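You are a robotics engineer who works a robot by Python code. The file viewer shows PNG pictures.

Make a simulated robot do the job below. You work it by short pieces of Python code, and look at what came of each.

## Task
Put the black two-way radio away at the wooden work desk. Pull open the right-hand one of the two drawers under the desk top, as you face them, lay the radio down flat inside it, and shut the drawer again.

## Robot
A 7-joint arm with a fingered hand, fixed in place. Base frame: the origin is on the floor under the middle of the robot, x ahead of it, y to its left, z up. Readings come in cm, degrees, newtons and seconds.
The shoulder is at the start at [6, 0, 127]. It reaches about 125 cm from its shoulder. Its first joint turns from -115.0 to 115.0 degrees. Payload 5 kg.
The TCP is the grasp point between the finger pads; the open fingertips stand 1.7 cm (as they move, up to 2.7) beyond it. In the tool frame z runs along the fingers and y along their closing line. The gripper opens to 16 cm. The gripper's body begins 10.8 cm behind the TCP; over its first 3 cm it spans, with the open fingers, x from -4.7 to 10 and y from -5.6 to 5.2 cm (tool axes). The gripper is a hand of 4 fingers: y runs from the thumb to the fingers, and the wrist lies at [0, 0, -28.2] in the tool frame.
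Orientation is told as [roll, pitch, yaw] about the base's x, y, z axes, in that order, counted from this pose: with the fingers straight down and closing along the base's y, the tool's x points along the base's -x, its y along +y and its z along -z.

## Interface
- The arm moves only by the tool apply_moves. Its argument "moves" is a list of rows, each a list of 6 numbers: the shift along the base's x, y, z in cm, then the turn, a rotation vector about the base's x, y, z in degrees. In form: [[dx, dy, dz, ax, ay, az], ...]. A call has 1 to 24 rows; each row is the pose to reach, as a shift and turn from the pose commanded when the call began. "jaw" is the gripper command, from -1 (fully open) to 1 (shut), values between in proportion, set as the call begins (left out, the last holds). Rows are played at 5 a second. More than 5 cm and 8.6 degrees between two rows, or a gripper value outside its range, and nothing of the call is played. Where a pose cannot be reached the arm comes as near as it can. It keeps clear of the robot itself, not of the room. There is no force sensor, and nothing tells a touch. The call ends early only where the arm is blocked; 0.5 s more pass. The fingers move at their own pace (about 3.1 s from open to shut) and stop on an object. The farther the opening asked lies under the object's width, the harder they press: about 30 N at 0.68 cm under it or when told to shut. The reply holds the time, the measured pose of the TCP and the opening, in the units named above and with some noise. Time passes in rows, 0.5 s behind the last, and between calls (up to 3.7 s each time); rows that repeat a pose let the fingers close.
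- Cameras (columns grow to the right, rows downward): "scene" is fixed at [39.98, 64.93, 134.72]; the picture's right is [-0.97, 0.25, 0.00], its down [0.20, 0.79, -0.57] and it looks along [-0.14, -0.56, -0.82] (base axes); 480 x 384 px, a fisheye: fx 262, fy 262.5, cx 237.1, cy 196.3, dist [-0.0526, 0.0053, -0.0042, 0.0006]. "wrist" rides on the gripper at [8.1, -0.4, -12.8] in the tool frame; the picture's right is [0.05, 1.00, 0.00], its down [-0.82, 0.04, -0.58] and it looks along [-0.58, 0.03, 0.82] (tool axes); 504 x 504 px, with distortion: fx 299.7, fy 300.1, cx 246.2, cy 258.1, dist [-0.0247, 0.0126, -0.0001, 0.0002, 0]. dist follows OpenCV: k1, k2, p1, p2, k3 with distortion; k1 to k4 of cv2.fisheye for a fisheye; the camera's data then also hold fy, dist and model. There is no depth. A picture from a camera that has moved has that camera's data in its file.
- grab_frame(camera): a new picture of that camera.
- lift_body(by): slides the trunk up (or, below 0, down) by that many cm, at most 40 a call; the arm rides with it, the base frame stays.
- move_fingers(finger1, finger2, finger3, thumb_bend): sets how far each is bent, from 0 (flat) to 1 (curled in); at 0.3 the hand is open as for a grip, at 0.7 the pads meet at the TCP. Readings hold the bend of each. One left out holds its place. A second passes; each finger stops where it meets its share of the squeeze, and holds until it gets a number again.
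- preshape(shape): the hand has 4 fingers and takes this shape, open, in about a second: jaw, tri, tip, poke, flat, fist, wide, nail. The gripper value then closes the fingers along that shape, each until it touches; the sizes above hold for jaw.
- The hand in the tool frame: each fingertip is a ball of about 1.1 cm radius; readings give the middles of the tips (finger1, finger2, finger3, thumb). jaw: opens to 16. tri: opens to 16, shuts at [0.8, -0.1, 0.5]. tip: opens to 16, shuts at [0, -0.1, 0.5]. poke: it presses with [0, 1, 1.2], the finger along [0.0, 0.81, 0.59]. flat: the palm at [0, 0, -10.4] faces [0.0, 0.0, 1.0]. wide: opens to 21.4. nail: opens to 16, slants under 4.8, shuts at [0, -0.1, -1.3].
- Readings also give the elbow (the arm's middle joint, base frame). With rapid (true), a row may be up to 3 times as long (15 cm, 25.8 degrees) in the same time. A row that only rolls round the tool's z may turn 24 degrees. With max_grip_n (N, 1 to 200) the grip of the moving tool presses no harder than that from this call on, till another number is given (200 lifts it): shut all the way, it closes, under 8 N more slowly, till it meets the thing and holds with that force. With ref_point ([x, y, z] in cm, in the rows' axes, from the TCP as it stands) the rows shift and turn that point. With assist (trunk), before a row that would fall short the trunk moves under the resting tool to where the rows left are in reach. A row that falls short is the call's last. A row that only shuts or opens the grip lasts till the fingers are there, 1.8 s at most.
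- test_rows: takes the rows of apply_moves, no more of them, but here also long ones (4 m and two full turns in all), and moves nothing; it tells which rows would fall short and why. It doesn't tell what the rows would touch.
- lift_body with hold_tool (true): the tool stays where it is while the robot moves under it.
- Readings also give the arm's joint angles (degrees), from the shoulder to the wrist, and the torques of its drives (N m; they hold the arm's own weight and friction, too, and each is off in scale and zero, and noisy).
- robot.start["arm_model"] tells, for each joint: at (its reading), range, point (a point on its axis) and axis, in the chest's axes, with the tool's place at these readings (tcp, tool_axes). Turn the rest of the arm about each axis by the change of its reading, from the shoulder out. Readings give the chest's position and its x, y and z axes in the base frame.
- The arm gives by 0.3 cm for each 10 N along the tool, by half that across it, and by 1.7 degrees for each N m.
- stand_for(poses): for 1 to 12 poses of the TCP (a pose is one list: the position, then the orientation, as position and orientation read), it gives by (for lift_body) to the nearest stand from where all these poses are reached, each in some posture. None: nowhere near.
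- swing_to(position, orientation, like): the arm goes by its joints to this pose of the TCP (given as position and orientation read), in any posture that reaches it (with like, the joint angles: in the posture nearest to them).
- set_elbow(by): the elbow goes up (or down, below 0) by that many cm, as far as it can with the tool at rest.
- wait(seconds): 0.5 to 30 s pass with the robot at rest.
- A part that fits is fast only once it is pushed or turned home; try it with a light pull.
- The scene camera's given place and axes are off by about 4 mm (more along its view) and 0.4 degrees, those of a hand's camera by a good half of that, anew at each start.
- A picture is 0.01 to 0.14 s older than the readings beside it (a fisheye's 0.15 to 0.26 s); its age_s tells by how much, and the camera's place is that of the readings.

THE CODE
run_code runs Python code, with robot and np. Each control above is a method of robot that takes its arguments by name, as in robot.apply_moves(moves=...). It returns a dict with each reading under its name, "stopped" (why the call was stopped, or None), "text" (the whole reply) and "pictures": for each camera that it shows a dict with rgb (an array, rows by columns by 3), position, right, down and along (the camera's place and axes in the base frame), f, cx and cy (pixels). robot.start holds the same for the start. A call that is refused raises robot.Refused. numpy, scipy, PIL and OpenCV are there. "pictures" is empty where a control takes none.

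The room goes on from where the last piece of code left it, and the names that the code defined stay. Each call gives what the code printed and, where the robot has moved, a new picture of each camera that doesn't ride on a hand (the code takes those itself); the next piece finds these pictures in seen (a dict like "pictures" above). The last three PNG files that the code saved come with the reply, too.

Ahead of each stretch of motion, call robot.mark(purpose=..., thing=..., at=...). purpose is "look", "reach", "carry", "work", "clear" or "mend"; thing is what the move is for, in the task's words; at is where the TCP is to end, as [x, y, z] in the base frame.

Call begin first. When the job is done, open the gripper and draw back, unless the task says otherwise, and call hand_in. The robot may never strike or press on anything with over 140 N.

Request:
begin()

```text
The code runs in /workdir/runs/start0.
t: 0.0
position: [32.09, 63.05, 118.36]
orientation: [0.1, 0.0, 0.0]
grip_width: 15.99
shape: jaw
bend: [0.3, 0.3, 0.3, 0.3]
fingertips: [[3.0, 9.03, 0.67], [-0.05, 9.03, 0.73], [-3.03, 9.01, 0.73], [0.07, -9.11, 0.35]]
joint angles: [-55.4, 29.2, 16.4, 95.7, -9.5, 56.4, -14.9]
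joint torques: [-0.43, -36.25, 6.43, -12.19, 0.11, -0.26, 0.47]
elbow: [20.82, 23.65, 168.63]
trunk travel left (down, up): [-62.5, 36.5]
chest position: [0.03, -0.01, 127.01]
chest axes: [[1.0, 0.0002, 0.0], [-0.0002, 1.0, -0.0003], [0.0, 0.0003, 1.0]]
at 0 s; pictures: scene
```

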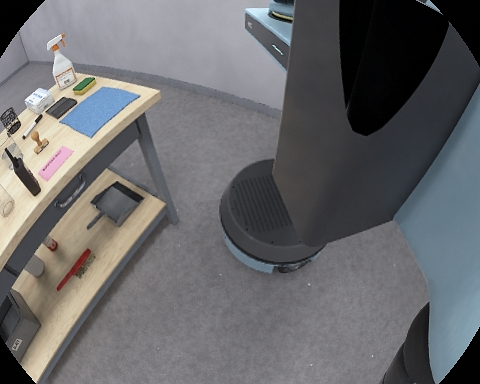

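```python
from PIL import Image
import cv2
print({k:(v if k!='pictures' else list(v.keys())) for k,v in robot.start.items()})
s=robot.grab_frame(camera='scene'); w=robot.grab_frame(camera='wrist')
print(s.keys())
def pic(r,c): return r['pictures'][c]
for r,c in((s,'scene'),(w,'wrist')):
    p=pic(r,c); print({k:v for k,v in p.items() if k!='rgb'})
    Image.fromarray(p['rgb']).resize((p['rgb'].shape[1]*2,p['rgb'].shape[0]*2),Image.LANCZOS).save(c+'.png')
S0=pic(s,'scene');W0=pic(w,'wrist')
Image.fromarray(S0['rgb'][20:384,0:200]).resize((800,1456),Image.LANCZOS).save('crop.png')
```

```text
{'stopped': None, 'text': 't: 0.0\nposition: [32.09, 63.05, 118.36]\norientation: [0.1, 0.0, 0.0]\ngrip_width: 15.99\nshape: jaw\nbend: [0.3, 0.3, 0.3, 0.3]\nfingertips: [[3.0, 9.03, 0.67], [-0.05, 9.03, 0.73], [-3.03, 9.01, 0.73], [0.07, -9.11, 0.35]]\njoint angles: [-55.4, 29.2, 16.4, 95.7, -9.5, 56.4, -14.9]\njoint torques: [-0.43, -36.25, 6.43, -12.19, 0.11, -0.26, 0.47]\nelbow: [20.82, 23.65, 168.63]\ntrunk travel left (down, up): [-62.5, 36.5]\nchest position: [0.03, -0.01, 127.01]\nchest axes: [[1.0, 0.0002, 0.0], [-0.0002, 1.0, -0.0003], [0.0, 0.0003, 1.0]]', 't': 0.0, 'position': [32.09, 63.05, 118.36], 'orientation': [0.1, 0.0, 0.0], 'grip_width': 15.99, 'shape': 'jaw', 'bend': [0.3, 0.3, 0.3, 0.3], 'fingertips': [[3.0, 9.03, 0.67], [-0.05, 9.03, 0.73], [-3.03, 9.01, 0.73], [0.07, -9.11, 0.35]], 'joint angles': [-55.4, 29.2, 16.4, 95.7, -9.5, 56.4, -14.9], 'joint torques': [-0.43, -36.25, 6.43, -12.19, 0.11, -0.26, 0.47], 'elbow': [20.82, 23.65, 168.63], 'trunk travel left (down, up)': [-62.5, 36.5], 'chest position': [0.03, -0.01, 127.01], 'chest axes': [[1.0, 0.0002, 0.0], [-0.0002, 1.0, -0.0003], [0.0, 0.0003, 1.0]], 'pictures': ['scene', 'wrist'], 'arm_model': {'at': [-55.38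, 29.2, 16.44, 95.73, -9.53, 56.44, -14.89], 'range': [[-112.0, 112.0], [-18.0, 155.0], [-147.0, 147.0], [2.0, 147.0], [-164.0, 164.0], [-115.0, 115.0], [-172.0, 172.0]], 'point': [[6.0, -0.04, -9.99], [6.0, -0.04, 0.01], [10.15, 5.97, 13.08], [20.88, 23.66, 41.57], [25.33, 37.63, 36.97], [32.04, 62.87, 19.66], [32.04, 62.87, 12.66]], 'axis': [[0.0, 0.0003, -1.0], [-0.8229, 0.5682, 0.0001], [0.2772, 0.4012, 0.8731], [-0.9296, 0.3417, 0.1381], [0.214, 0.8056, -0.5525], [-0.9665, 0.2568, 0.0001], [-0.0001, 0.0004, -1.0]], 'slides': [False, False, False, False, False, False, False], 'tcp': [32.04, 62.88, -8.51], 'tool_axes': [[-1.0, -0.0002, 0.0001], [-0.0002, 1.0, 0.0004], [-0.0001, 0.0004, -1.0]]}}
dict_keys(['stopped', 'text', 'taken', 'pictures'])
{'position': array([ 39.98,  64.93, 134.72]), 'right': array([-0.9684,  0.2496,  0.    ]), 'down': array([ 0.2043,  0.7929, -0.5741]), 'along': array([-0.1433, -0.5559, -0.8188]), 'f': 262.0, 'cx': 237.1, 'cy': 196.3, 'fy': 262.5, 'dist': array([-0.0526,  0.0053, -0.0042,  0.0006]), 'model': 'fisheye', 'age_s': 0.227}
{'position': array([ 23.88,  62.54, 131.2 ]), 'right': array([-5.230e-02,  9.986e-01, -5.000e-04]), 'down': array([0.815 , 0.043 , 0.5779]), 'along': array([ 0.5771,  0.0297, -0.8162]), 'f': 299.7, 'cx': 246.2, 'cy': 258.1, 'fy': 300.1, 'dist': array([-0.0247,  0.0126, -0.0001,  0.0002,  0.    ]), 'model': 'radial', 'age_s': 0.028}
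at 0 s; pictures: scene.png, wrist.png, crop.png
```

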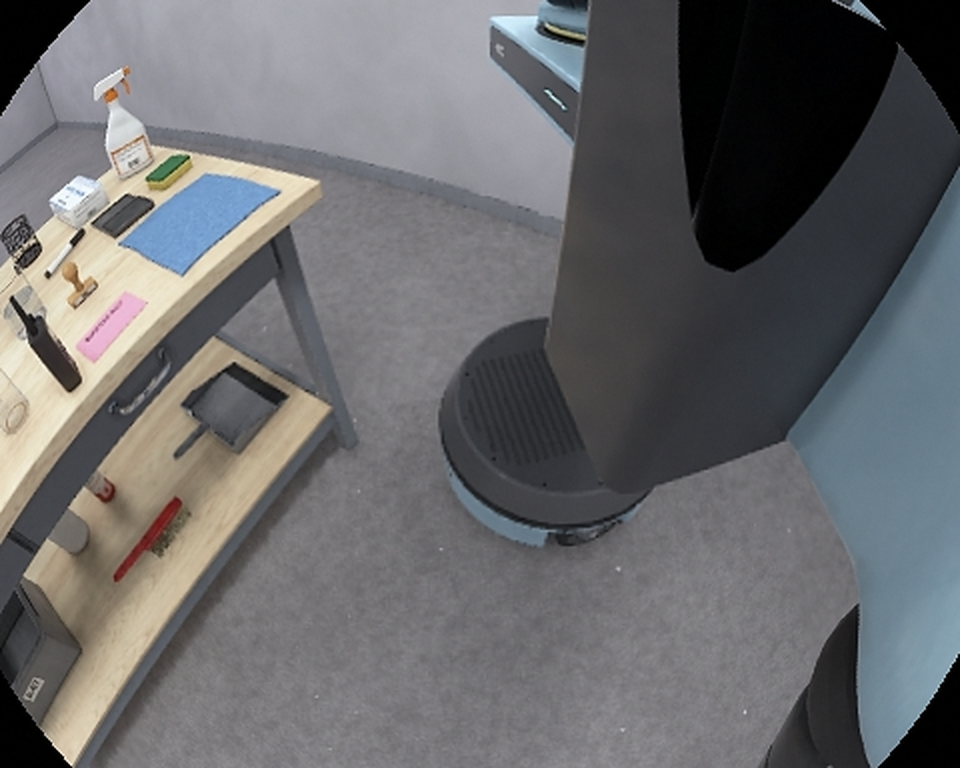

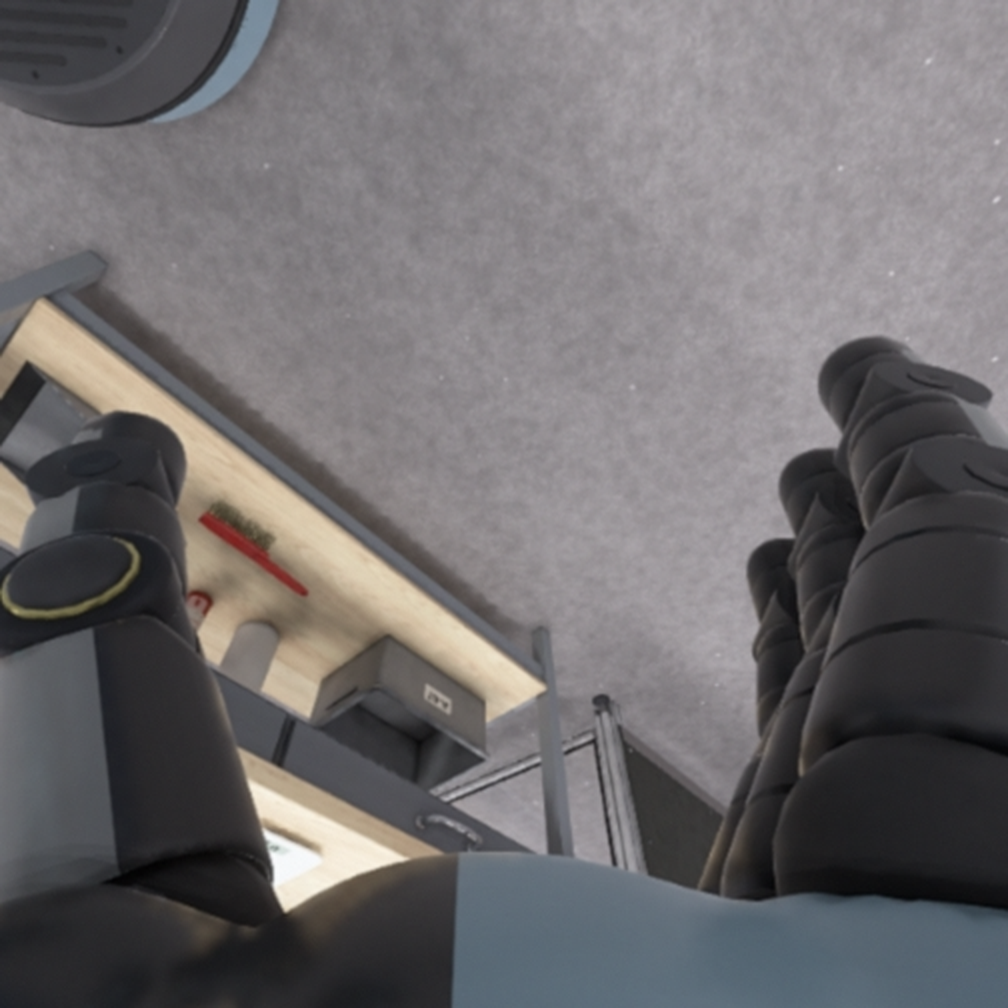

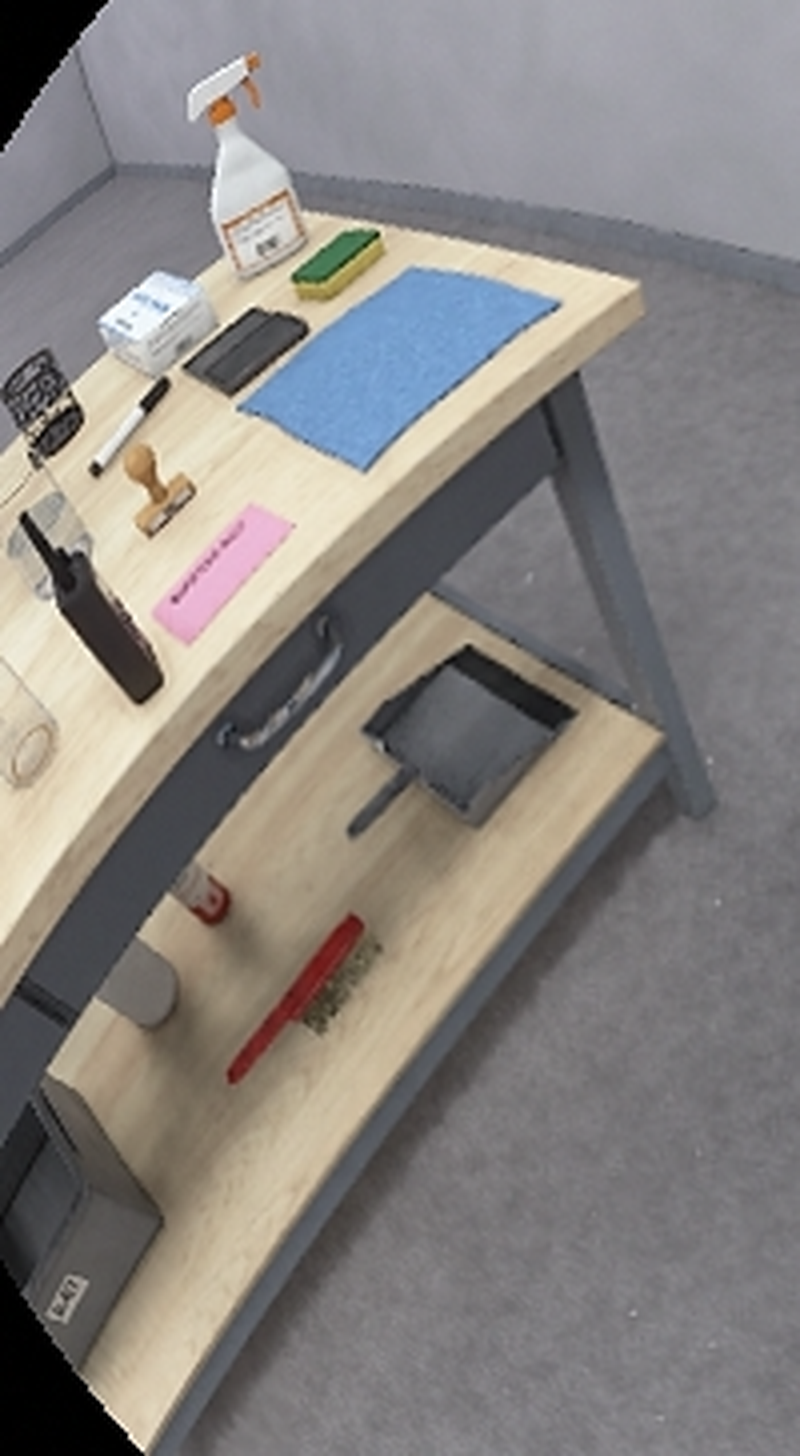

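```python
def Kof(p): return np.array([[p['f'],0,p['cx']],[0,p['fy'],p['cy']],[0,0,1.]])
def Rof(p): return np.array([p['right'],p['down'],p['along']],float).T
def ray(p,u,v):
    pt=np.array([[[u,v]]],float)
    if p['model']=='fisheye':
        xd=(u-p['cx'])/p['f']; yd=(v-p['cy'])/p['fy']; td=np.hypot(xd,yd); k=p['dist']; t=td
        for i in range(30):
            f=t*(1+k[0]*t**2+k[1]*t**4+k[2]*t**6+k[3]*t**8)-td
            df=1+3*k[0]*t**2+5*k[1]*t**4+7*k[2]*t**6+9*k[3]*t**8
            t-=f/df
        d=np.array([np.sin(t)*xd/td,np.sin(t)*yd/td,np.cos(t)])
    else:
        n=cv2.undistortPoints(pt,Kof(p),np.array(p['dist'],float))[0,0]; d=np.array([n[0],n[1],1.])
    d=Rof(p)@d
    return np.array(p['position'],float),d/np.linalg.norm(d)
def proj(p,X):
    X=np.atleast_2d(np.array(X,float)); c=(X-p['position'])@Rof(p)
    if p['model']=='fisheye':
        r=np.hypot(c[:,0],c[:,1]); t=np.arctan2(r,c[:,2]); k=p['dist']
        td=t*(1+k[0]*t**2+k[1]*t**4+k[2]*t**6+k[3]*t**8)
        return np.c_[p['cx']+p['f']*td*c[:,0]/r,p['cy']+p['fy']*td*c[:,1]/r]
    return cv2.projectPoints(c,np.zeros(3),np.zeros(3),Kof(p),np.array(p['dist'],float))[0][:,0]
def onz(p,u,v,z):
    o,d=ray(p,u,v); return o+d*(z-o[2])/d[2]
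def onplane(p,u,v,P,n):
    o,d=ray(p,u,v); return o+d*((np.array(P)-o)@n)/(d@n)
def tri(obs):
    A=np.zeros((3,3));b=np.zeros(3)
    rs=[ray(*o) for o in obs]
    for o,d in rs:
        M=np.eye(3)-np.outer(d,d);A+=M;b+=M@o
    X=np.linalg.solve(A,b)
    return X,[round(float(np.linalg.norm(np.cross(X-o,d))),2) for o,d in rs]
def crop(p,x0,y0,x1,y1,s,name,gam=1.0,pts=None,grid=10):
    im=p['rgb'][y0:y1,x0:x1].astype(float)/255
    im=(im**gam*255).astype(np.uint8)
    im=cv2.resize(im,None,fx=s,fy=s,interpolation=cv2.INTER_CUBIC)
    im=np.ascontiguousarray(im)
    if grid:
        for x in range((x0//grid+1)*grid,x1,grid):
            X=int((x-x0+.5)*s); cv2.line(im,(X,0),(X,8),(255,255,0),1); 
            if x%(2*grid)==0: cv2.putText(im,str(x),(X-12,20),0,0.4,(255,255,0),1)
        for y in range((y0//grid+1)*grid,y1,grid):
            Y=int((y-y0+.5)*s); cv2.line(im,(0,Y),(8,Y),(255,255,0),1)
            if y%(2*grid)==0: cv2.putText(im,str(y),(10,Y+4),0,0.4,(255,255,0),1)
    if pts is not None:
        for q in pts:
            cv2.circle(im,(int((q[0]-x0+.5)*s),int((q[1]-y0+.5)*s)),3,(255,0,0),-1)
    Image.fromarray(im).save(name)
np.set_printoptions(precision=2,suppress=True)
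h=lambda a:(a+.5)/2-.5
for n,a,b in [('foot',(349,447),(104,266)),('shelfc',(331,408),(42,297)),('brushA',(117,578),(305,592)),('brushB',(178,499),(203,518)),('gapbot',(35,551),(290,716))]:
    print(n,tri([(S0,h(a[0]),h(a[1])),(W0,h(b[0]),h(b[1]))]))
print(onz(S0,h(349),h(447),0),onz(W0,h(104),h(266),0),onz(W0,h(541),h(629),0))
crop(S0,0,120,110,230,9,'a.png',0.7)
crop(S0,0,210,90,340,8,'b.png',0.7)
crop(W0,90,300,300,460,5,'c.png',0.7)
```

```text
foot (array([ 58.92, -21.67,  -7.73]), [0.11, 0.11])
shelfc (array([ 59.62, -22.02,  14.4 ]), [0.07, 0.07])
brushA (array([124.98,  22.31,  23.13]), [0.29, 0.29])
brushB (array([103.71,   2.48,  23.5 ]), [0.17, 0.17])
gapbot (array([117.85,  30.79,  63.51]), [0.34, 0.34])
[ 57.88 -16.85   0.  ] [ 56.98 -17.11   0.  ] [158.33  84.4    0.  ]
at 0 s; pictures: a.png, b.png, c.png
```

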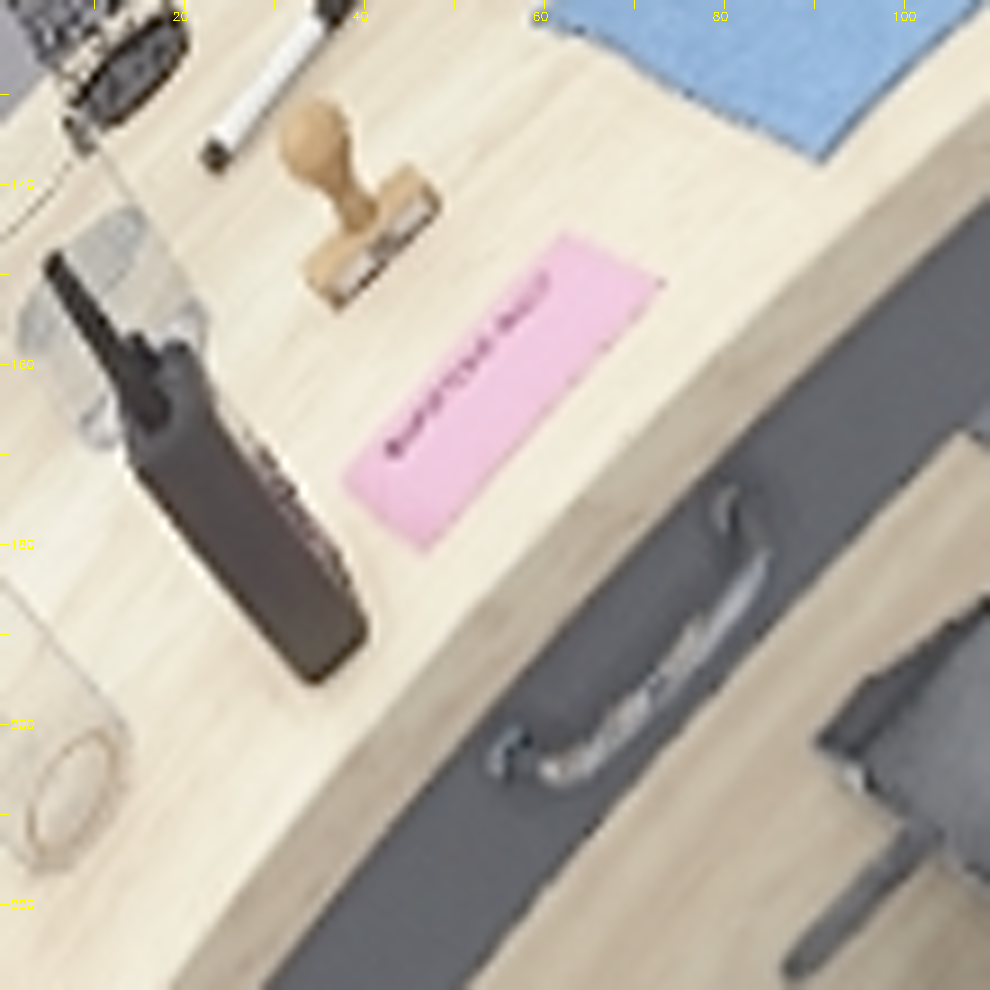

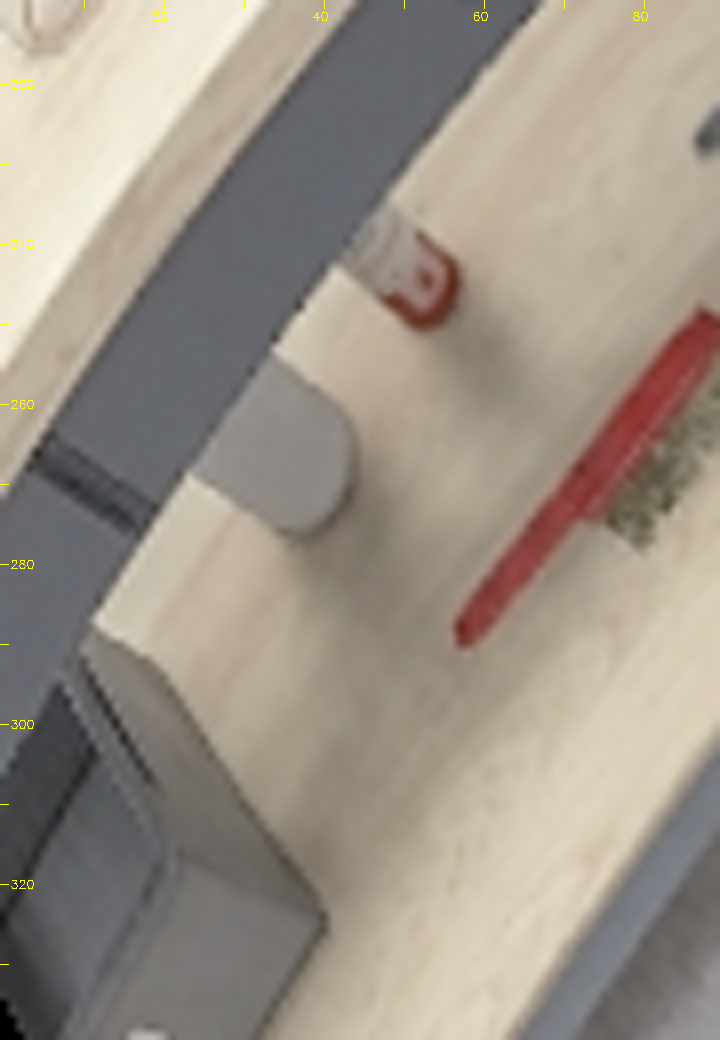

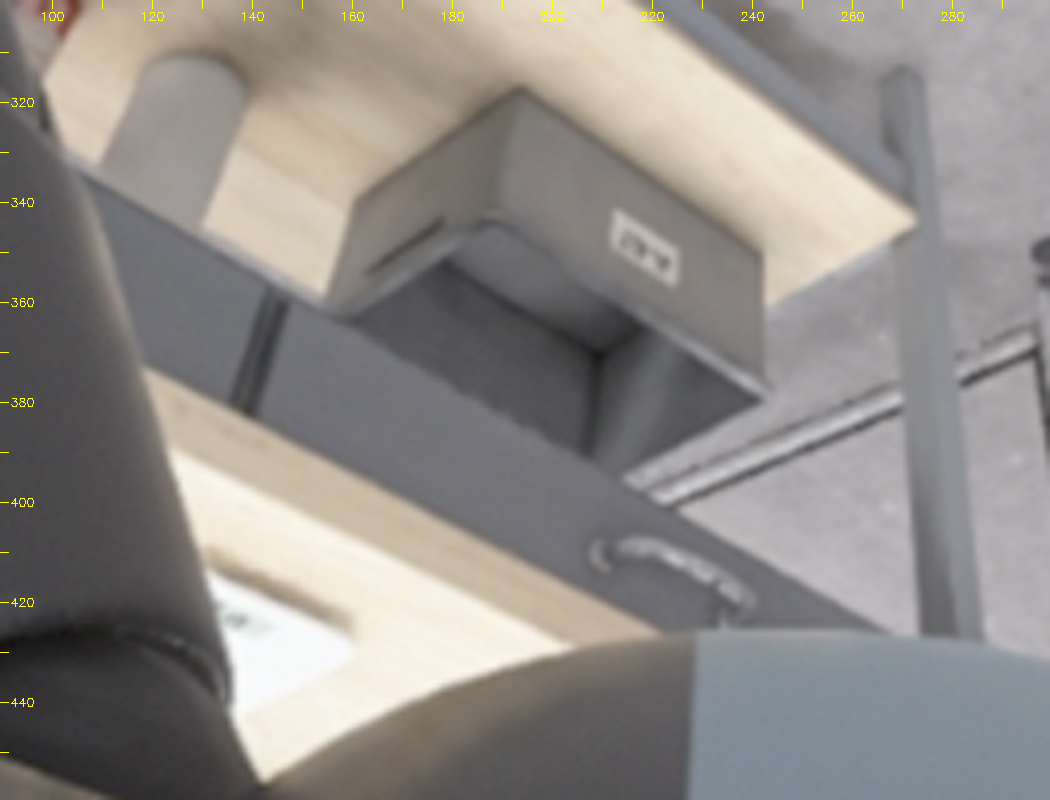

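```python
n=np.array([-1,1,0])/2**.5; a=np.array([1,1,0])/2**.5
def dk(P): P=np.array(P); return np.array([P@a,P@n,P[2]])
for d in(-54,-52,-50,-48):
    print(d)
    for nm,q in [('topcorner',(159.8,90.8)),('topedge1',(110,130.5)),('topedge2',(18.6,229.5)),('topedge3',(0,256)),('botedge',(110,141)),('botedge',(29,229.5)),('drawerbot',(107,167)),('drawerbot',(52,229.5)),('gapbot',(17.5,275.5)),('hbaseL',(56,203)),('hbaseR',(80,176)),('hmid',(72.5,196))]:
        print('  ',nm,dk(onplane(S0,*q,n*d,n)))
    for nm,q in [('gapbot',(145,358)),('topedge',(203,429)),('topedge',(124,389))]:
        print('  W',nm,dk(onplane(W0,*q,n*d,n)))
```

```text
-54
   topcorner [ 13.56 -54.    81.61]
   topedge1 [ 40.55 -54.    81.62]
   topedge2 [ 87.92 -54.    81.51]
   topedge3 [ 99.94 -54.    81.68]
   botedge [ 42.21 -54.    77.88]
   botedge [ 85.37 -54.    77.84]
   drawerbot [ 47.91 -54.    69.44]
   drawerbot [ 79.49 -54.    69.22]
   gapbot [102.46 -54.    69.82]
   hbaseL [ 71.68 -54.    75.83]
   hbaseR [ 58.78 -54.    75.96]
   hmid [ 65.34 -54.    72.1 ]
  W gapbot [101.18 -54.    69.59]
  W topedge [129.54 -54.    82.43]
  W topedge [ 97.82 -54.    82.17]
-52
   topcorner [ 15.25 -52.    83.09]
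   topedge1 [ 41.49 -52.    83.1 ]
   topedge2 [ 87.53 -52.    83.  ]
   topedge3 [ 99.22 -52.    83.16]
   botedge [ 43.1  -52.    79.47]
   botedge [ 85.06 -52.    79.43]
   drawerbot [ 48.64 -52.    71.26]
   drawerbot [ 79.34 -52.    71.05]
   gapbot [101.67 -52.    71.64]
   hbaseL [ 71.75 -52.    77.47]
   hbaseR [ 59.21 -52.    77.6 ]
   hmid [ 65.58 -52.    73.85]
  W gapbot [100.19 -52.    71.11]
  W topedge [127.85 -52.    83.63]
  W topedge [ 96.91 -52.    83.38]
-50
   topcorner [ 16.94 -50.    84.57]
   topedge1 [ 42.43 -50.    84.59]
   topedge2 [ 87.15 -50.    84.48]
   topedge3 [ 98.5  -50.    84.65]
   botedge [ 43.99 -50.    81.06]
   botedge [ 84.75 -50.    81.02]
   drawerbot [ 49.38 -50.    73.09]
   drawerbot [ 79.19 -50.    72.88]
   gapbot [100.88 -50.    73.45]
   hbaseL [ 71.82 -50.    79.11]
   hbaseR [ 59.64 -50.    79.24]
   hmid [ 65.83 -50.    75.6 ]
  W gapbot [ 99.21 -50.    72.62]
  W topedge [126.17 -50.    84.83]
  W topedge [ 96.01 -50.    84.58]
-48
   topcorner [ 18.64 -48.    86.06]
   topedge1 [ 43.37 -48.    86.07]
   topedge2 [ 86.77 -48.    85.97]
   topedge3 [ 97.78 -48.    86.13]
   botedge [ 44.88 -48.    82.64]
   botedge [ 84.44 -48.    82.6 ]
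   drawerbot [ 50.11 -48.    74.91]
   drawerbot [ 79.04 -48.    74.71]
   gapbot [100.1  -48.    75.26]
   hbaseL [ 71.89 -48.    80.76]
   hbaseR [ 60.07 -48.    80.88]
   hmid [ 66.08 -48.    77.35]
  W gapbot [ 98.22 -48.    74.13]
  W topedge [124.49 -48.    86.03]
  W topedge [ 95.11 -48.    85.79]
at 0 s; pictures: none, as the robot has not moved
```

```python
for nm,q in [('radio bl',(34,195.5)),('radio br',(40.3,190.3)),('glassL',(7,208)),('jug',(13,157)),('stampA',(37,154)),('stampB',(48,143)),('stampC',(33.5,149.5)),('noteA',(46.5,181)),('noteB',(73,151)),('noteC',(62,145)),('noteD',(37.5,173)),('cloth',(90.5,137.5)),('pen',(23,137))]:
    print(nm,dk(onz(S0,*q,83)))
P=onz(S0,34,195.5,83)
for z in (90,93,95,97,100,103): print(z,proj(S0,[P[0],P[1],z]))
from scipy.spatial.transform import Rotation as Rot
R0=np.diag([-1.,1,-1])
def ori(R): return Rot.from_matrix(R@R0.T).as_euler('xyz',degrees=True)
def Rfrom(o): return Rot.from_euler('xyz',o,degrees=True).as_matrix()@R0
def Ryz(y,z):
    z=np.array(z,float);z/=np.linalg.norm(z);y=np.array(y,float);y-=z*(y@z);y/=np.linalg.norm(y)
    return np.c_[np.cross(y,z),y,z]
up=np.array([0,0,1.])
def B(A,N,Z): return a*A+n*N+up*Z
for y in(up,-up):
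    R=Ryz(y,-n); print(ori(R), Rot.from_matrix(R@R0.T).as_rotvec(degrees=True))
    print(robot.stand_for(poses=[list(B(65.5,N,76))+list(ori(R)) for N in(-50,-35,-20,-10)])['text'])
crop(S0,0,130,70,220,12,'a.png',0.45)
```

```text
radio bl [ 75.92 -57.27  83.  ]
radio br [ 73.04 -56.39  83.  ]
glassL [ 87.3 -66.3  83. ]
jug [ 73.39 -91.84  83.  ]
stampA [ 64.74 -76.27  83.  ]
stampB [ 58.42 -76.25  83.  ]
stampC [ 64.43 -81.52  83.  ]
noteA [ 69.27 -57.33  83.  ]
noteB [ 55.16 -58.46  83.  ]
noteC [ 55.69 -66.98  83.  ]
noteD [ 69.69 -65.49  83.  ]
cloth [ 47.38 -57.07  83.  ]
pen [ 63.8  -99.77  83.  ]
90 [[ 23.09 182.27]]
93 [[ 18.31 176.19]]
95 [[ 15.1  171.99]]
97 [[ 11.87 167.67]]
100 [[  7.   160.98]]
103 [[  2.13 154.03]]
[  90.    0. -135.] [  41.77 -100.84 -100.84]
by: -10.0
[-90.   0.  45.] [-84.92 -35.18  35.18]
by: -10.0
at 0 s; pictures: scene, a.png
```

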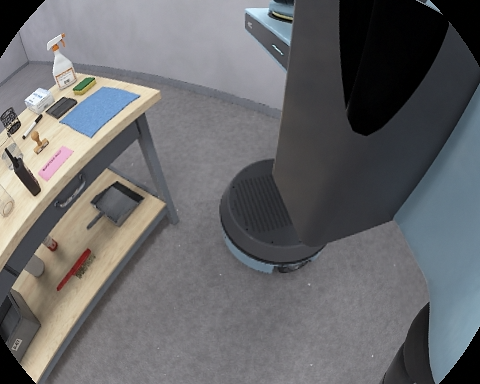

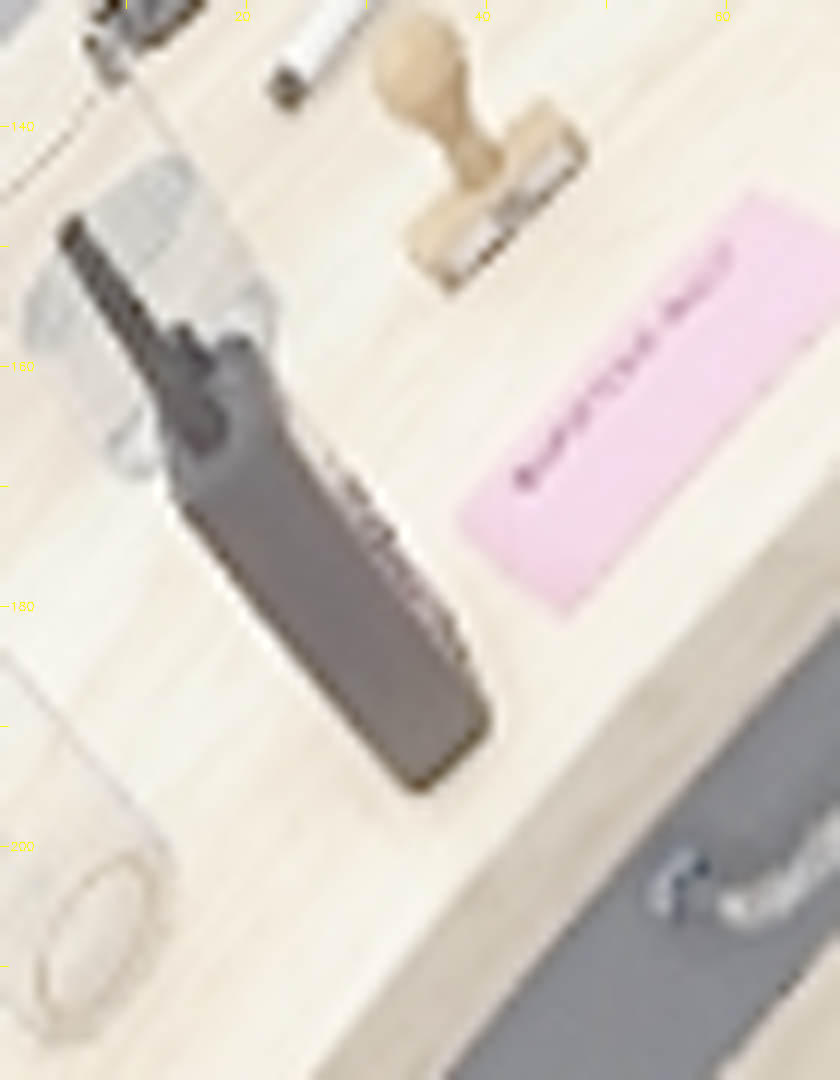

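```python
from scipy.spatial.transform import Slerp
cmdP=np.array([32.07,62.95,118.42]); cmdR=R0.copy()
def rows_of(poses):
    return [list(map(float,np.r_[P-cmdP,Rot.from_matrix(R@cmdR.T).as_rotvec(degrees=True)])) for P,R in poses]
def test(poses,**k):
    r=robot.test_rows(moves=rows_of(poses),**k); print(r['text']); return r
def seg(P0,Ra,P1,Rb,ds=4.0,da=7.0):
    ang=np.degrees(Rot.from_matrix(Rb@Ra.T).magnitude()); L=np.linalg.norm(P1-P0)
    N=int(max(1,np.ceil(max(L/ds,ang/da))))
    sl=Slerp([0,1],Rot.from_matrix([Ra,Rb]))
    return [(P0+(P1-P0)*t,sl(t).as_matrix()) for t in np.arange(1,N+1)/N]
def path(wps,ds=4.0,da=7.0):
    out=[];P,R=cmdP,cmdR
    for P1,R1 in wps:
        out+=seg(P,R,np.array(P1,float),R1,ds,da);P,R=np.array(P1,float),R1
    return out
last=None
def go(poses,**k):
    global cmdP,cmdR,last
    for i in range(0,len(poses),24):
        ch=poses[i:i+24]
        r=robot.apply_moves(moves=rows_of(ch),**k); last=r
        cmdP,cmdR=ch[-1][0].copy(),ch[-1][1].copy()
        if r['stopped']:
            print('STOPPED',r['stopped']);print(r['text']);return r
    print(r['text']); print('desk',dk(r['position']),'cmd',dk(cmdP),'rot err',Rot.from_matrix(Rfrom(r['orientation'])@cmdR.T).as_rotvec(degrees=True))
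    return r
AM=robot.start['arm_model']
def fk(q,chest):
    T=np.eye(4);pts=[]
    for i in range(7):
        p=np.array(AM['point'][i]);ax=np.array(AM['axis'][i]);ax=ax/np.linalg.norm(ax)
        pts.append(T[:3,:3]@p+T[:3,3]+chest)
        Ri=Rot.from_rotvec(ax*np.radians(q[i]-AM['at'][i])).as_matrix()
        Ti=np.eye(4);Ti[:3,:3]=Ri;Ti[:3,3]=p-Ri@p;T=T@Ti
    return T[:3,:3]@np.array(AM['tcp'])+T[:3,3]+chest,T[:3,:3]@np.array(AM['tool_axes']).T,pts
from scipy.optimize import least_squares
lo=np.array(AM['range'])[:,0];hi=np.array(AM['range'])[:,1]
def ik(P,R,q0,cz=127):
    ch=np.array([0,0,cz])
    def f(q):
        p,r,_=fk(q,ch);return np.r_[p-P,Rot.from_matrix(r@R.T).as_rotvec(degrees=True),0.003*(q-q0)]
    s=least_squares(f,np.clip(q0,lo+.1,hi-.1),bounds=(lo,hi));return s.x,np.linalg.norm(s.fun[:6])
Rh=Ryz(-up,-n); Rh2=Ryz(up,-n)
def tilt(R,axis,deg): return Rot.from_rotvec(np.array(axis)*np.radians(deg)).as_matrix()@R
Rpick=Ryz(-n,a*np.cos(.26)-up*np.sin(.26)); Rplace=Ryz(-n,-up)
for R in (Rh,Rh2):
  for cz in(127,112,100):
    print('cz',cz)
    q=np.array(AM['at'])
    wps=[(B(65.5,-15,88),R),(B(65.5,-50,76),R),(B(65.5,-20,76),R),(B(65.5,-12,80),R),(B(60,-40,105),tilt(Rpick,up,-30)),(B(74,-60,90),Rpick),(B(70,-45,105),Rpick),(B(62,-38,75),Rplace)]
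    P,Rr=cmdP,cmdR
    for P1,R1 in wps:
        me=0
        for p,r in seg(P,Rr,P1,R1,8,14):
            q,e=ik(p,r,q,cz);me=max(me,e)
        P,Rr=P1,R1
        print('  ',dk(P1),q.round(0),round(me,2),fk(q,np.array([0,0,cz]))[2][3].round(0))
test([(B(65.5,-15,88),Rh),(B(65.5,-50,76),Rh),(B(65.5,-20,76),Rh)])
test([(B(65.5,-15,88),Rh2),(B(65.5,-50,76),Rh2),(B(65.5,-20,76),Rh2)])
```

```text
cz 127
   [ 65.5 -15.   88. ] [-72.  80. -14.  89. -63.  82. -16.] 0.0 [ 23.  47. 131.]
   [ 65.5 -50.   76. ] [-49.  98. -27.  75. -78.  65. -11.] 0.0 [ 40.  36. 116.]
   [ 65.5 -20.   76. ] [-67.  94. -14.  77. -65.  81. -14.] 0.0 [ 26.  45. 120.]
   [ 65.5 -12.   80. ] [-71.  89. -11.  78. -62.  86. -16.] 0.0 [ 23.  47. 123.]
   [ 60. -40. 105.] [ -86.  137.  -80.  139. -164.   74.   35.] 3.82 [13. 33. 90.]
   [ 74. -60.  90.] [ -36.  133. -105.   86. -151.   88.    9.] 0.0 [39. 19. 94.]
   [ 70. -45. 105.] [ -54.  133. -103.  116. -155.   99.   25.] 0.0 [31. 28. 94.]
   [ 62. -38.  75.] [ -29.  155. -147.   95. -164.  115.   50.] 27.84 [29. 10. 83.]
cz 112
   [ 65.5 -15.   88. ] [-67.  63.  -8. 101. -70.  89. -18.] 0.0 [ 25.  43. 131.]
   [ 65.5 -50.   76. ] [-45.  79. -21.  92. -90.  69. -10.] 0.0 [ 42.  34. 118.]
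   [ 65.5 -20.   76. ] [-63.  76.  -8.  93. -73.  86. -12.] 0.0 [ 29.  44. 120.]
   [ 65.5 -12.   80. ] [-67.  72.  -5.  94. -69.  91. -15.] 0.0 [ 25.  45. 123.]
   [ 60. -40. 105.] [  55.   77.   86.  143. -164.   69. -172.] 2.59 [ 38. -38. 123.]
   [ 74. -60.  90.] [  44.   72.   65.   92. -164.   -3. -172.] 13.79 [ 43. -30. 126.]
   [ 70. -45. 105.] [  55.   66.   80.  119. -164.   14. -172.] 11.47 [ 36. -35. 131.]
   [ 62. -38.  75.] [ -23.   50.  -10.  102. -164.  -30. -133.] 0.26 [ 44.  15. 141.]
cz 100
   [ 65.5 -15.   88. ] [-63.  51.  -3. 106. -74.  94. -23.] 0.0 [ 25.  37. 128.]
   [ 65.5 -50.   76. ] [-41.  64. -15. 100. -97.  74. -14.] 0.0 [ 42.  30. 118.]
   [ 65.5 -20.   76. ] [-59.  62.  -3. 102. -77.  91. -15.] 0.0 [ 30.  39. 119.]
   [ 65.5 -12.   80. ] [-64.  59.  -0. 101. -73.  96. -19.] 0.0 [ 26.  40. 122.]
   [ 60. -40. 105.] [  59.   28.   80.  140. -164.   46. -128.] 0.03 [ 22. -19. 144.]
   [ 74. -60.  90.] [  48.   68.   71.   95. -164.   -5. -172.] 7.85 [ 40. -32. 118.]
   [ 70. -45. 105.] [  59.   62.   86.  117. -163.    9. -171.] 5.19 [ 33. -35. 123.]
   [ 62. -38.  75.] [ -27.   40.  -16.  102. -164.  -40. -133.] 0.0 [ 38.  15. 136.]
cz 127
   [ 65.5 -15.   88. ] [-96.  94. -46.  89. -27.  61. 142.] 0.0 [  4.  50. 120.]
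   [ 65.5 -50.   76. ] [-68. 115. -57.  75. -32.  42. 150.] 0.0 [ 26.  40. 104.]
   [ 65.5 -20.   76. ] [-89. 106. -44.  77. -26.  62. 146.] 0.0 [ 10.  47. 110.]
   [ 65.5 -12.   80. ] [-94. 101. -42.  78. -25.  67. 144.] 0.0 [  6.  48. 115.]
   [ 60. -40. 105.] [-75.  94. -69. 139.   5. -79. 172.] 0.0 [ 23.  47. 122.]
   [ 74. -60.  90.] [-37. 110. -78.  86.   3. -95. 165.] 0.0 [ 46.  24. 109.]
   [ 70. -45. 105.] [ -55.  102.  -80.  116.   -2. -106.  172.] 0.0 [ 37.  37. 116.]
   [ 62. -38.  75.] [-48.  78. -46. 102. -90. -45. 172.] 5.5 [ 41.  35. 135.]
cz 112
   [ 65.5 -15.   88. ] [-78.  66. -22. 100. -62.  79. 158.] 0.0 [ 17.  46. 129.]
   [ 65.5 -50.   76. ] [-55.  84. -33.  92. -80.  58. 169.] 0.0 [ 37.  39. 114.]
   [ 65.5 -20.   76. ] [-72.  78. -20.  93. -63.  76. 164.] 0.0 [ 22.  47. 118.]
   [ 65.5 -12.   80. ] [-77.  74. -17.  94. -60.  82. 160.] 0.0 [ 18.  47. 122.]
   [ 60. -40. 105.] [-76.  78. -85. 143. -16. -78. 170.] 0.0 [ 22.  46. 122.]
   [ 74. -60.  90.] [-37.  93. -76.  94. -13. -99. 164.] 0.0 [ 48.  26. 108.]
   [ 70. -45. 105.] [ -54.   84.  -86.  119.  -21. -107.  168.] 0.0 [ 38.  38. 117.]
   [ 62. -38.  75.] [-59.  79. -69. 110. -90. -67. 172.] 7.26 [ 35.  40. 120.]
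cz 100
   [ 65.5 -15.   88. ] [-71.  51. -13. 106. -70.  88. 155.] 0.0 [ 20.  39. 128.]
   [ 65.5 -50.   76. ] [-48.  67. -24. 100. -91.  67. 167.] 0.0 [ 39.  34. 116.]
   [ 65.5 -20.   76. ] [-66.  63. -12. 102. -72.  84. 163.] 0.0 [ 26.  42. 119.]
   [ 65.5 -12.   80. ] [-71.  60.  -9. 101. -68.  90. 159.] 0.0 [ 22.  42. 122.]
   [ 60. -40. 105.] [-82.  57. -95. 140. -33. -66. 162.] 0.0 [ 16.  41. 128.]
   [ 74. -60.  90.] [-35.  74. -71.  97. -32. -95. 157.] 0.0 [ 48.  25. 112.]
   [ 70. -45. 105.] [-56.  61. -85. 117. -42. -97. 161.] 0.0 [ 34.  34. 124.]
   [ 62. -38.  75.] [-63.  88. -92. 111. -90. -91. 172.] 8.21 [ 33.  42. 102.]
every row is in reach
fingertips at the last pose, as now bent (base frame): [[58.8, 29.5, 67.0], [60.9, 31.6, 67.0], [63.0, 33.8, 67.0], [60.7, 31.9, 85.2]]
every row is in reach
fingertips at the last pose, as now bent (base frame): [[63.0, 33.8, 85.0], [60.9, 31.6, 85.0], [58.8, 29.5, 85.0], [60.7, 31.9, 66.8]]
at 0 s; pictures: scene
```

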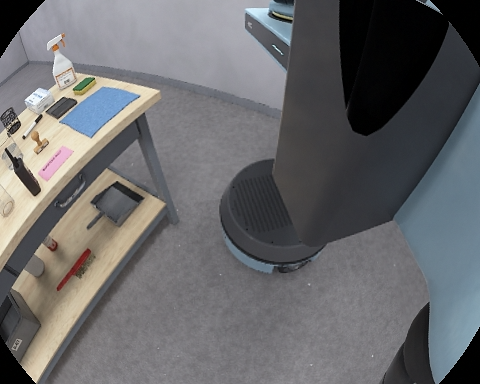

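```python
def aim(R,zdir_deg): # pitch down about the a axis, for tool facing -n
    return Ryz(-up,-n*np.cos(np.radians(zdir_deg))-up*np.sin(np.radians(zdir_deg)))
R1=aim(Rh,22)
robot.mark(purpose='reach',thing='handle of the right-hand drawer',at=[float(x) for x in B(65.5,-50,76)])
ps=path([(B(65.5,-22,94),R1)],4.0,6)
print(len(ps))
r=go(ps)
W1=pic(robot.grab_frame(camera='wrist'),'wrist')
crop(W1,0,0,504,504,2,'a.png',0.8,grid=20)
```

```text
14
t: 3.4
position: [61.82, 30.85, 94.06]
orientation: [-67.9, 0.1, 44.9]
grip_width: 15.99
shape: jaw
bend: [0.3, 0.3, 0.3, 0.3]
fingertips: [[2.99, 8.92, 0.64], [0.09, 9.05, 0.66], [-2.97, 9.02, 0.69], [0.07, -9.11, 0.35]]
joint angles: [-62.3, 61.2, -11.8, 104.2, -68.8, 62.2, -19.1]
joint torques: [-0.48, -42.88, -1.83, -4.11, -0.7, 1.48, 0.37]
elbow: [28.13, 39.91, 147.23]
joints allow a turn about the tool's z of: [260.0, -150.0]
trunk travel left (down, up): [-62.5, 36.5]
chest position: [-0.02, -0.02, 127.02]
chest axes: [[1.0, 0.0001, 0.0003], [-0.0001, 1.0, -0.0002], [-0.0003, 0.0002, 1.0]]
desk [ 65.53 -21.9   94.06] cmd [ 65.5 -22.   94. ] rot err [ 0.    0.14 -0.1 ]
at 3 s; pictures: scene, a.png
```

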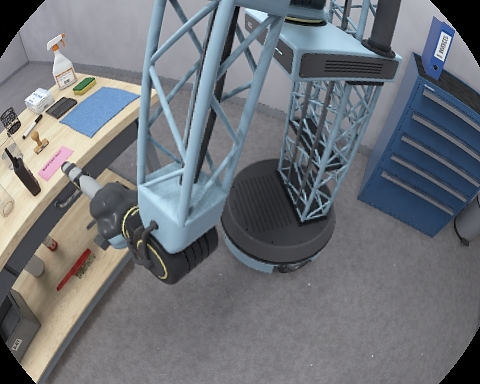

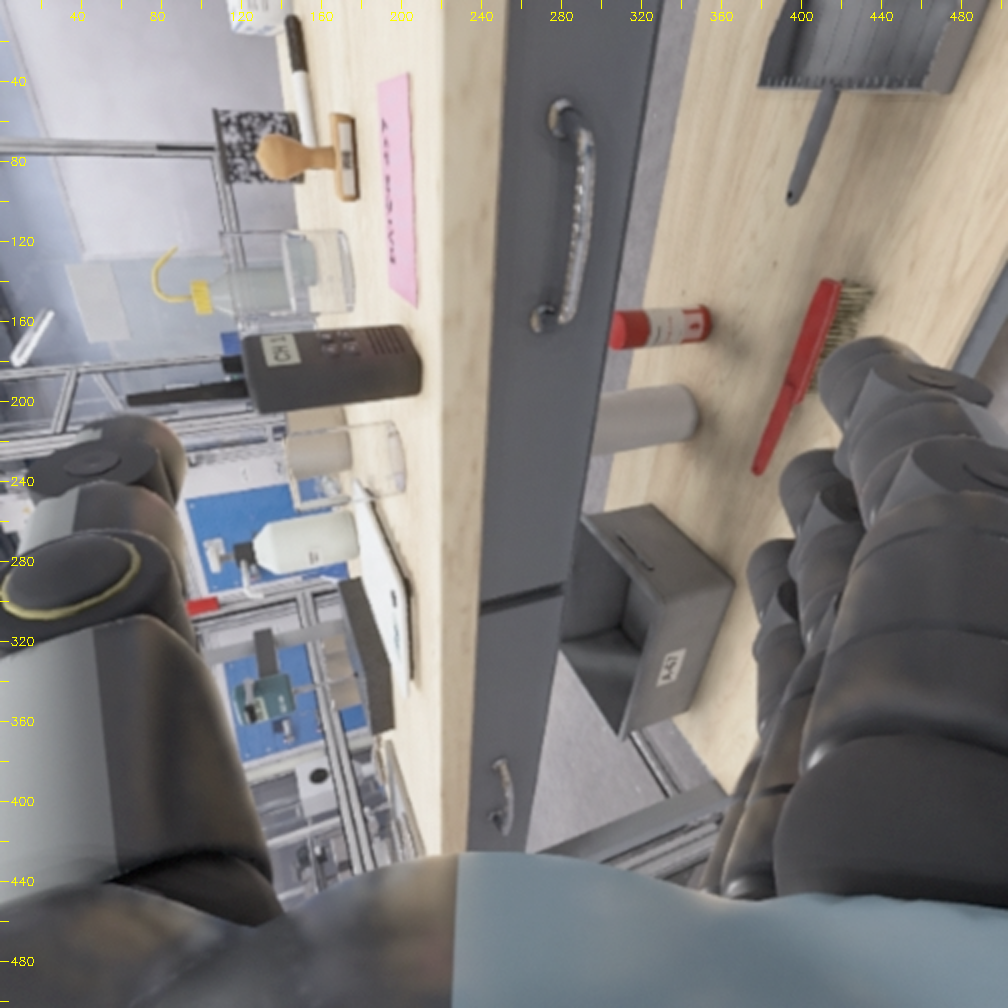

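```python
crop(W1,240,30,330,190,6,'a.png',0.7)
crop(W1,50,140,230,230,6,'b.png',0.55)
crop(S0,45,165,95,215,18,'c.png',0.7)
```

```text
at 3 s; pictures: a.png, b.png, c.png
```

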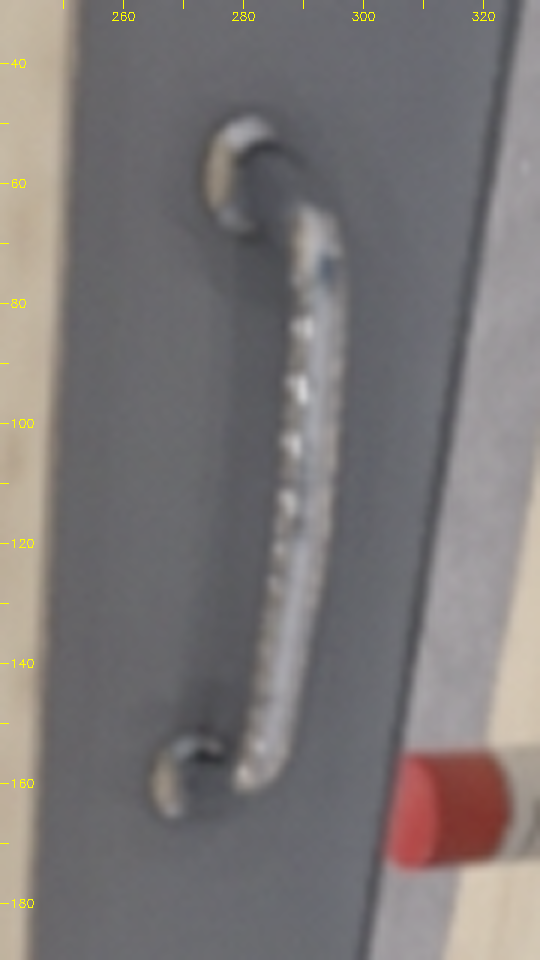

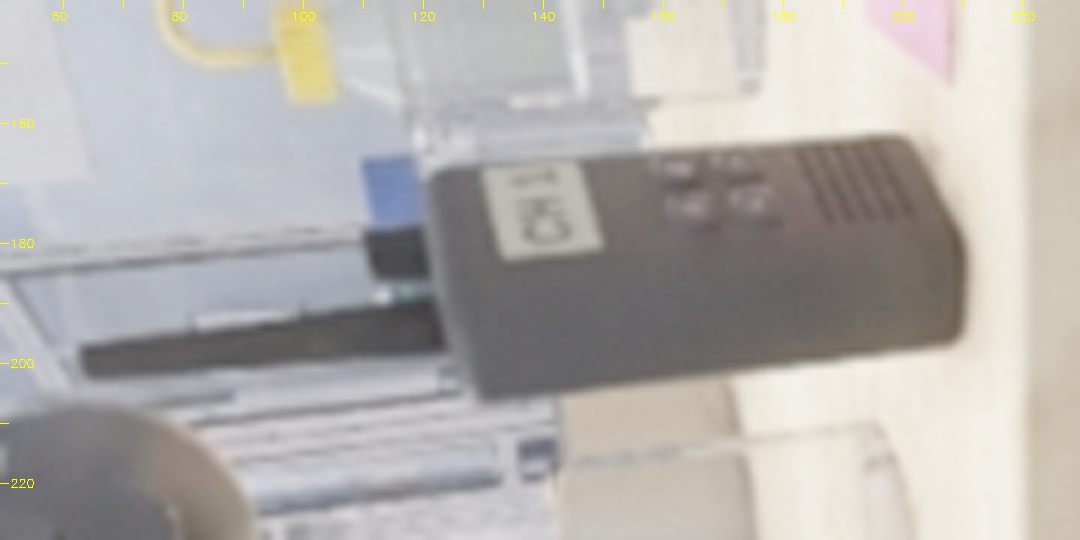

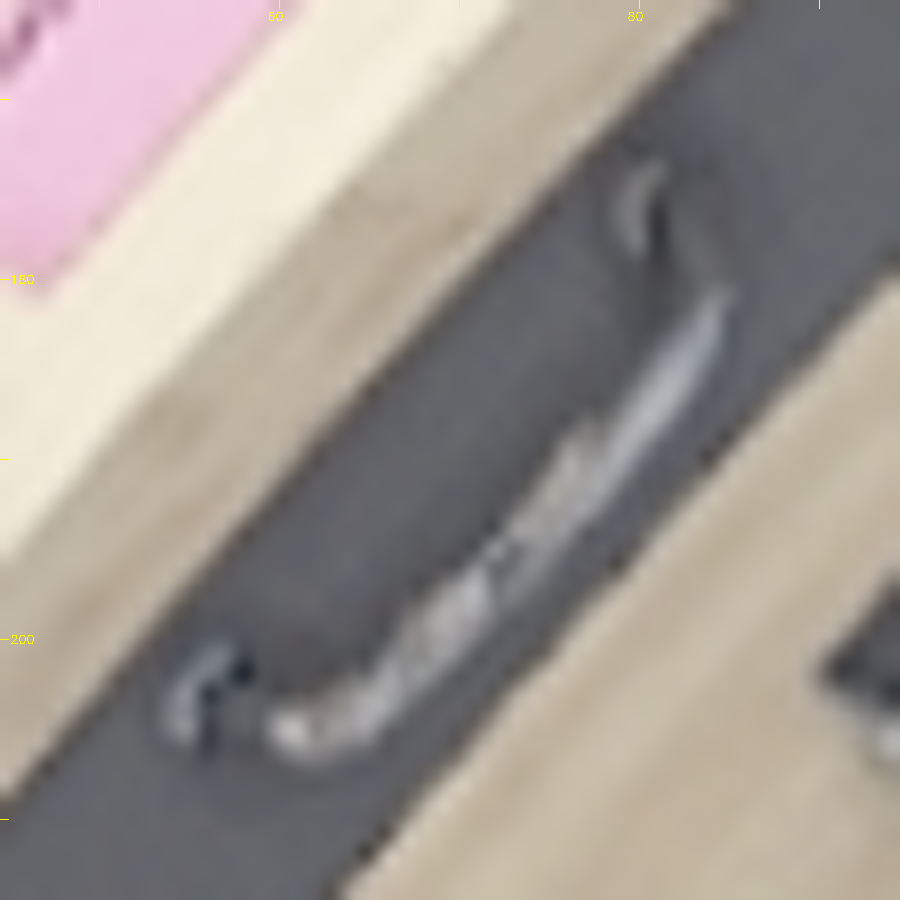

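```python
for nm,s_,w_ in [('hR',(81.7,176.5),(280.5,58.5)),('hL',(56.5,203.3),(271.5,158.5)),('gapbot',(17.5,275.5),(281,294.5)),('noteA',(46.5,181),(208,153.5)),('noteB',(73,151),(204,35.5)),('noteC',(62,145),(188.5,39)),('ant',(5.3,148.5),(63.5,199.5)),('stamptop',(34.5,135),(138,77)),('brushA',(58,289),(379,234))]:
    X,e=tri([(S0,*s_),(W1,*w_)]);print(nm,dk(X),e)
X,e=tri([(S0,17.5,275.5),(W1,281,294.5),(W0,145,358)]);print(dk(X),e)
```

```text
hR [ 58.55 -52.13  77.03] [0.31, 0.31]
hL [ 71.62 -52.54  76.86] [0.09, 0.09]
gapbot [101.84 -52.48  71.26] [0.04, 0.04]
noteA [ 69.64 -50.59  87.74] [0.1, 0.1]
noteB [ 56.62 -52.    87.5 ] [0.19, 0.19]
noteC [ 57.   -59.96  87.43] [0.27, 0.27]
ant [ 74.02 -50.38 106.46] [0.15, 0.15]
stamptop [ 62.31 -68.85  93.93] [0.26, 0.26]
brushA [103.37 -68.94  27.42] [0.04, 0.04]
[100.95 -51.85  71.58] [0.69, 0.23, 0.9]
at 3 s; pictures: none, as the robot has not moved
```

```python
for q in [(292.5,72),(292,90),(290,112),(287,132),(284,152)]: print('bar',dk(onz(W1,*q,76.95)))
for q in [(83,184),(73,196),(63,205)]: print('barS',dk(onz(S0,*q,76.95)))
for q in [(222,20),(221,200),(220,400)]: print('edge',dk(onz(W1,*q,87.5)))
for q in [(110,130.5),(18.6,229.5),(0,256),(159.8,90.8)]: print('edgeS',dk(onz(S0,*q,87.5)))
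for q in [(252.5,30),(244,190),(234,420)]: print('under',dk(onplane(W1,*q,n*-46,n)))
for q in [(326,30),(300.5,190),(264,420)]: print('drawer bottom',dk(onplane(W1,*q,n*-52.3,n)))
for q in [(202,162),(210.5,179),(210,196.5)]: print('radio foot',dk(onz(W1,*q,87.5)))
for q in [(34,195.8),(40.6,190.3)]: print('radio footS',dk(onz(S0,*q,87.5)))
for z in (98,99,100):
  print([dk(onz(W1,*q,z)) for q in [(120,168),(125,190),(128,206)]],[dk(onz(S0,*q,z)) for q in [(13.5,170),(21,157.5)]])
for nm,q in [('glassL',(7,208)),('jug',(13,157)),('stampA',(37,154)),('stampB',(48,143))]:
    print(nm,dk(onz(S0,*q,87.5)))
for nm,q in [('glassL',(198,228)),('jug',(174,135)),('stampA',(180,100)),('stampB',(178,58))]:
    print(nm,dk(onz(W1,*q,87.5)))
print(W1['position'],dk(W1['position']))
```

```text
bar [ 59.62 -49.14  76.95]
bar [ 61.59 -48.72  76.95]
bar [ 64.17 -48.56  76.95]
bar [ 66.75 -48.71  76.95]
bar [ 69.53 -48.88  76.95]
barS [ 60.59 -48.62  76.95]
barS [ 65.91 -48.26  76.95]
barS [ 70.47 -49.09  76.95]
edge [ 55.28 -45.71  87.5 ]
edge [ 74.39 -45.84  87.5 ]
edge [124.77 -46.4   87.5 ]
edgeS [ 44.27 -46.07  87.5 ]
edgeS [ 86.37 -45.94  87.5 ]
edgeS [ 97.11 -46.14  87.5 ]
edgeS [ 20.28 -46.05  87.5 ]
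under [ 55.85 -46.    84.08]
under [ 73.4  -46.    84.15]
under [135.96 -46.    83.86]
drawer bottom [ 54.89 -52.3   70.8 ]
drawer bottom [ 77.38 -52.3   70.77]
drawer bottom [157.57 -52.3   70.33]
radio foot [ 72.14 -55.12  87.5 ]
radio foot [ 73.22 -50.66  87.5 ]
radio foot [ 76.1  -51.09  87.5 ]
radio footS [ 75.83 -50.64  87.5 ]
radio footS [ 73.07 -49.82  87.5 ]
[array([-261.32,  967.7 ,   98.  ]), array([  487.19, -1087.1 ,    98.  ]), array([  590.81, -1179.44,    98.  ])] [array([ 75.86, -53.33,  98.  ]), array([ 71.69, -55.29,  98.  ])]
[array([-10.29, 197.6 ,  99.  ]), array([ 148.84, -239.25,   99.  ]), array([ 170.87, -258.88,   99.  ])] [array([ 75.81, -51.4 ,  99.  ]), array([ 71.76, -53.3 ,  99.  ])]
[array([ 240.74, -572.49,  100.  ]), array([-189.5 ,  608.61,  100.  ]), array([-249.07,  661.69,  100.  ])] [array([ 75.77, -49.47, 100.  ]), array([ 71.82, -51.31, 100.  ])]
glassL [ 86.16 -59.    87.5 ]
jug [ 73.45 -82.31  87.5 ]
stampA [ 65.56 -68.1   87.5 ]
stampB [ 59.8  -68.08  87.5 ]
glassL [ 86.22 -59.76  87.5 ]
jug [ 73.3  -77.55  87.5 ]
stampA [ 65.45 -68.78  87.5 ]
stampB [ 59.25 -68.17  87.5 ]
[47.95 33.35 99.27] [ 57.49 -10.32  99.27]
at 3 s; pictures: none, as the robot has not moved
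```

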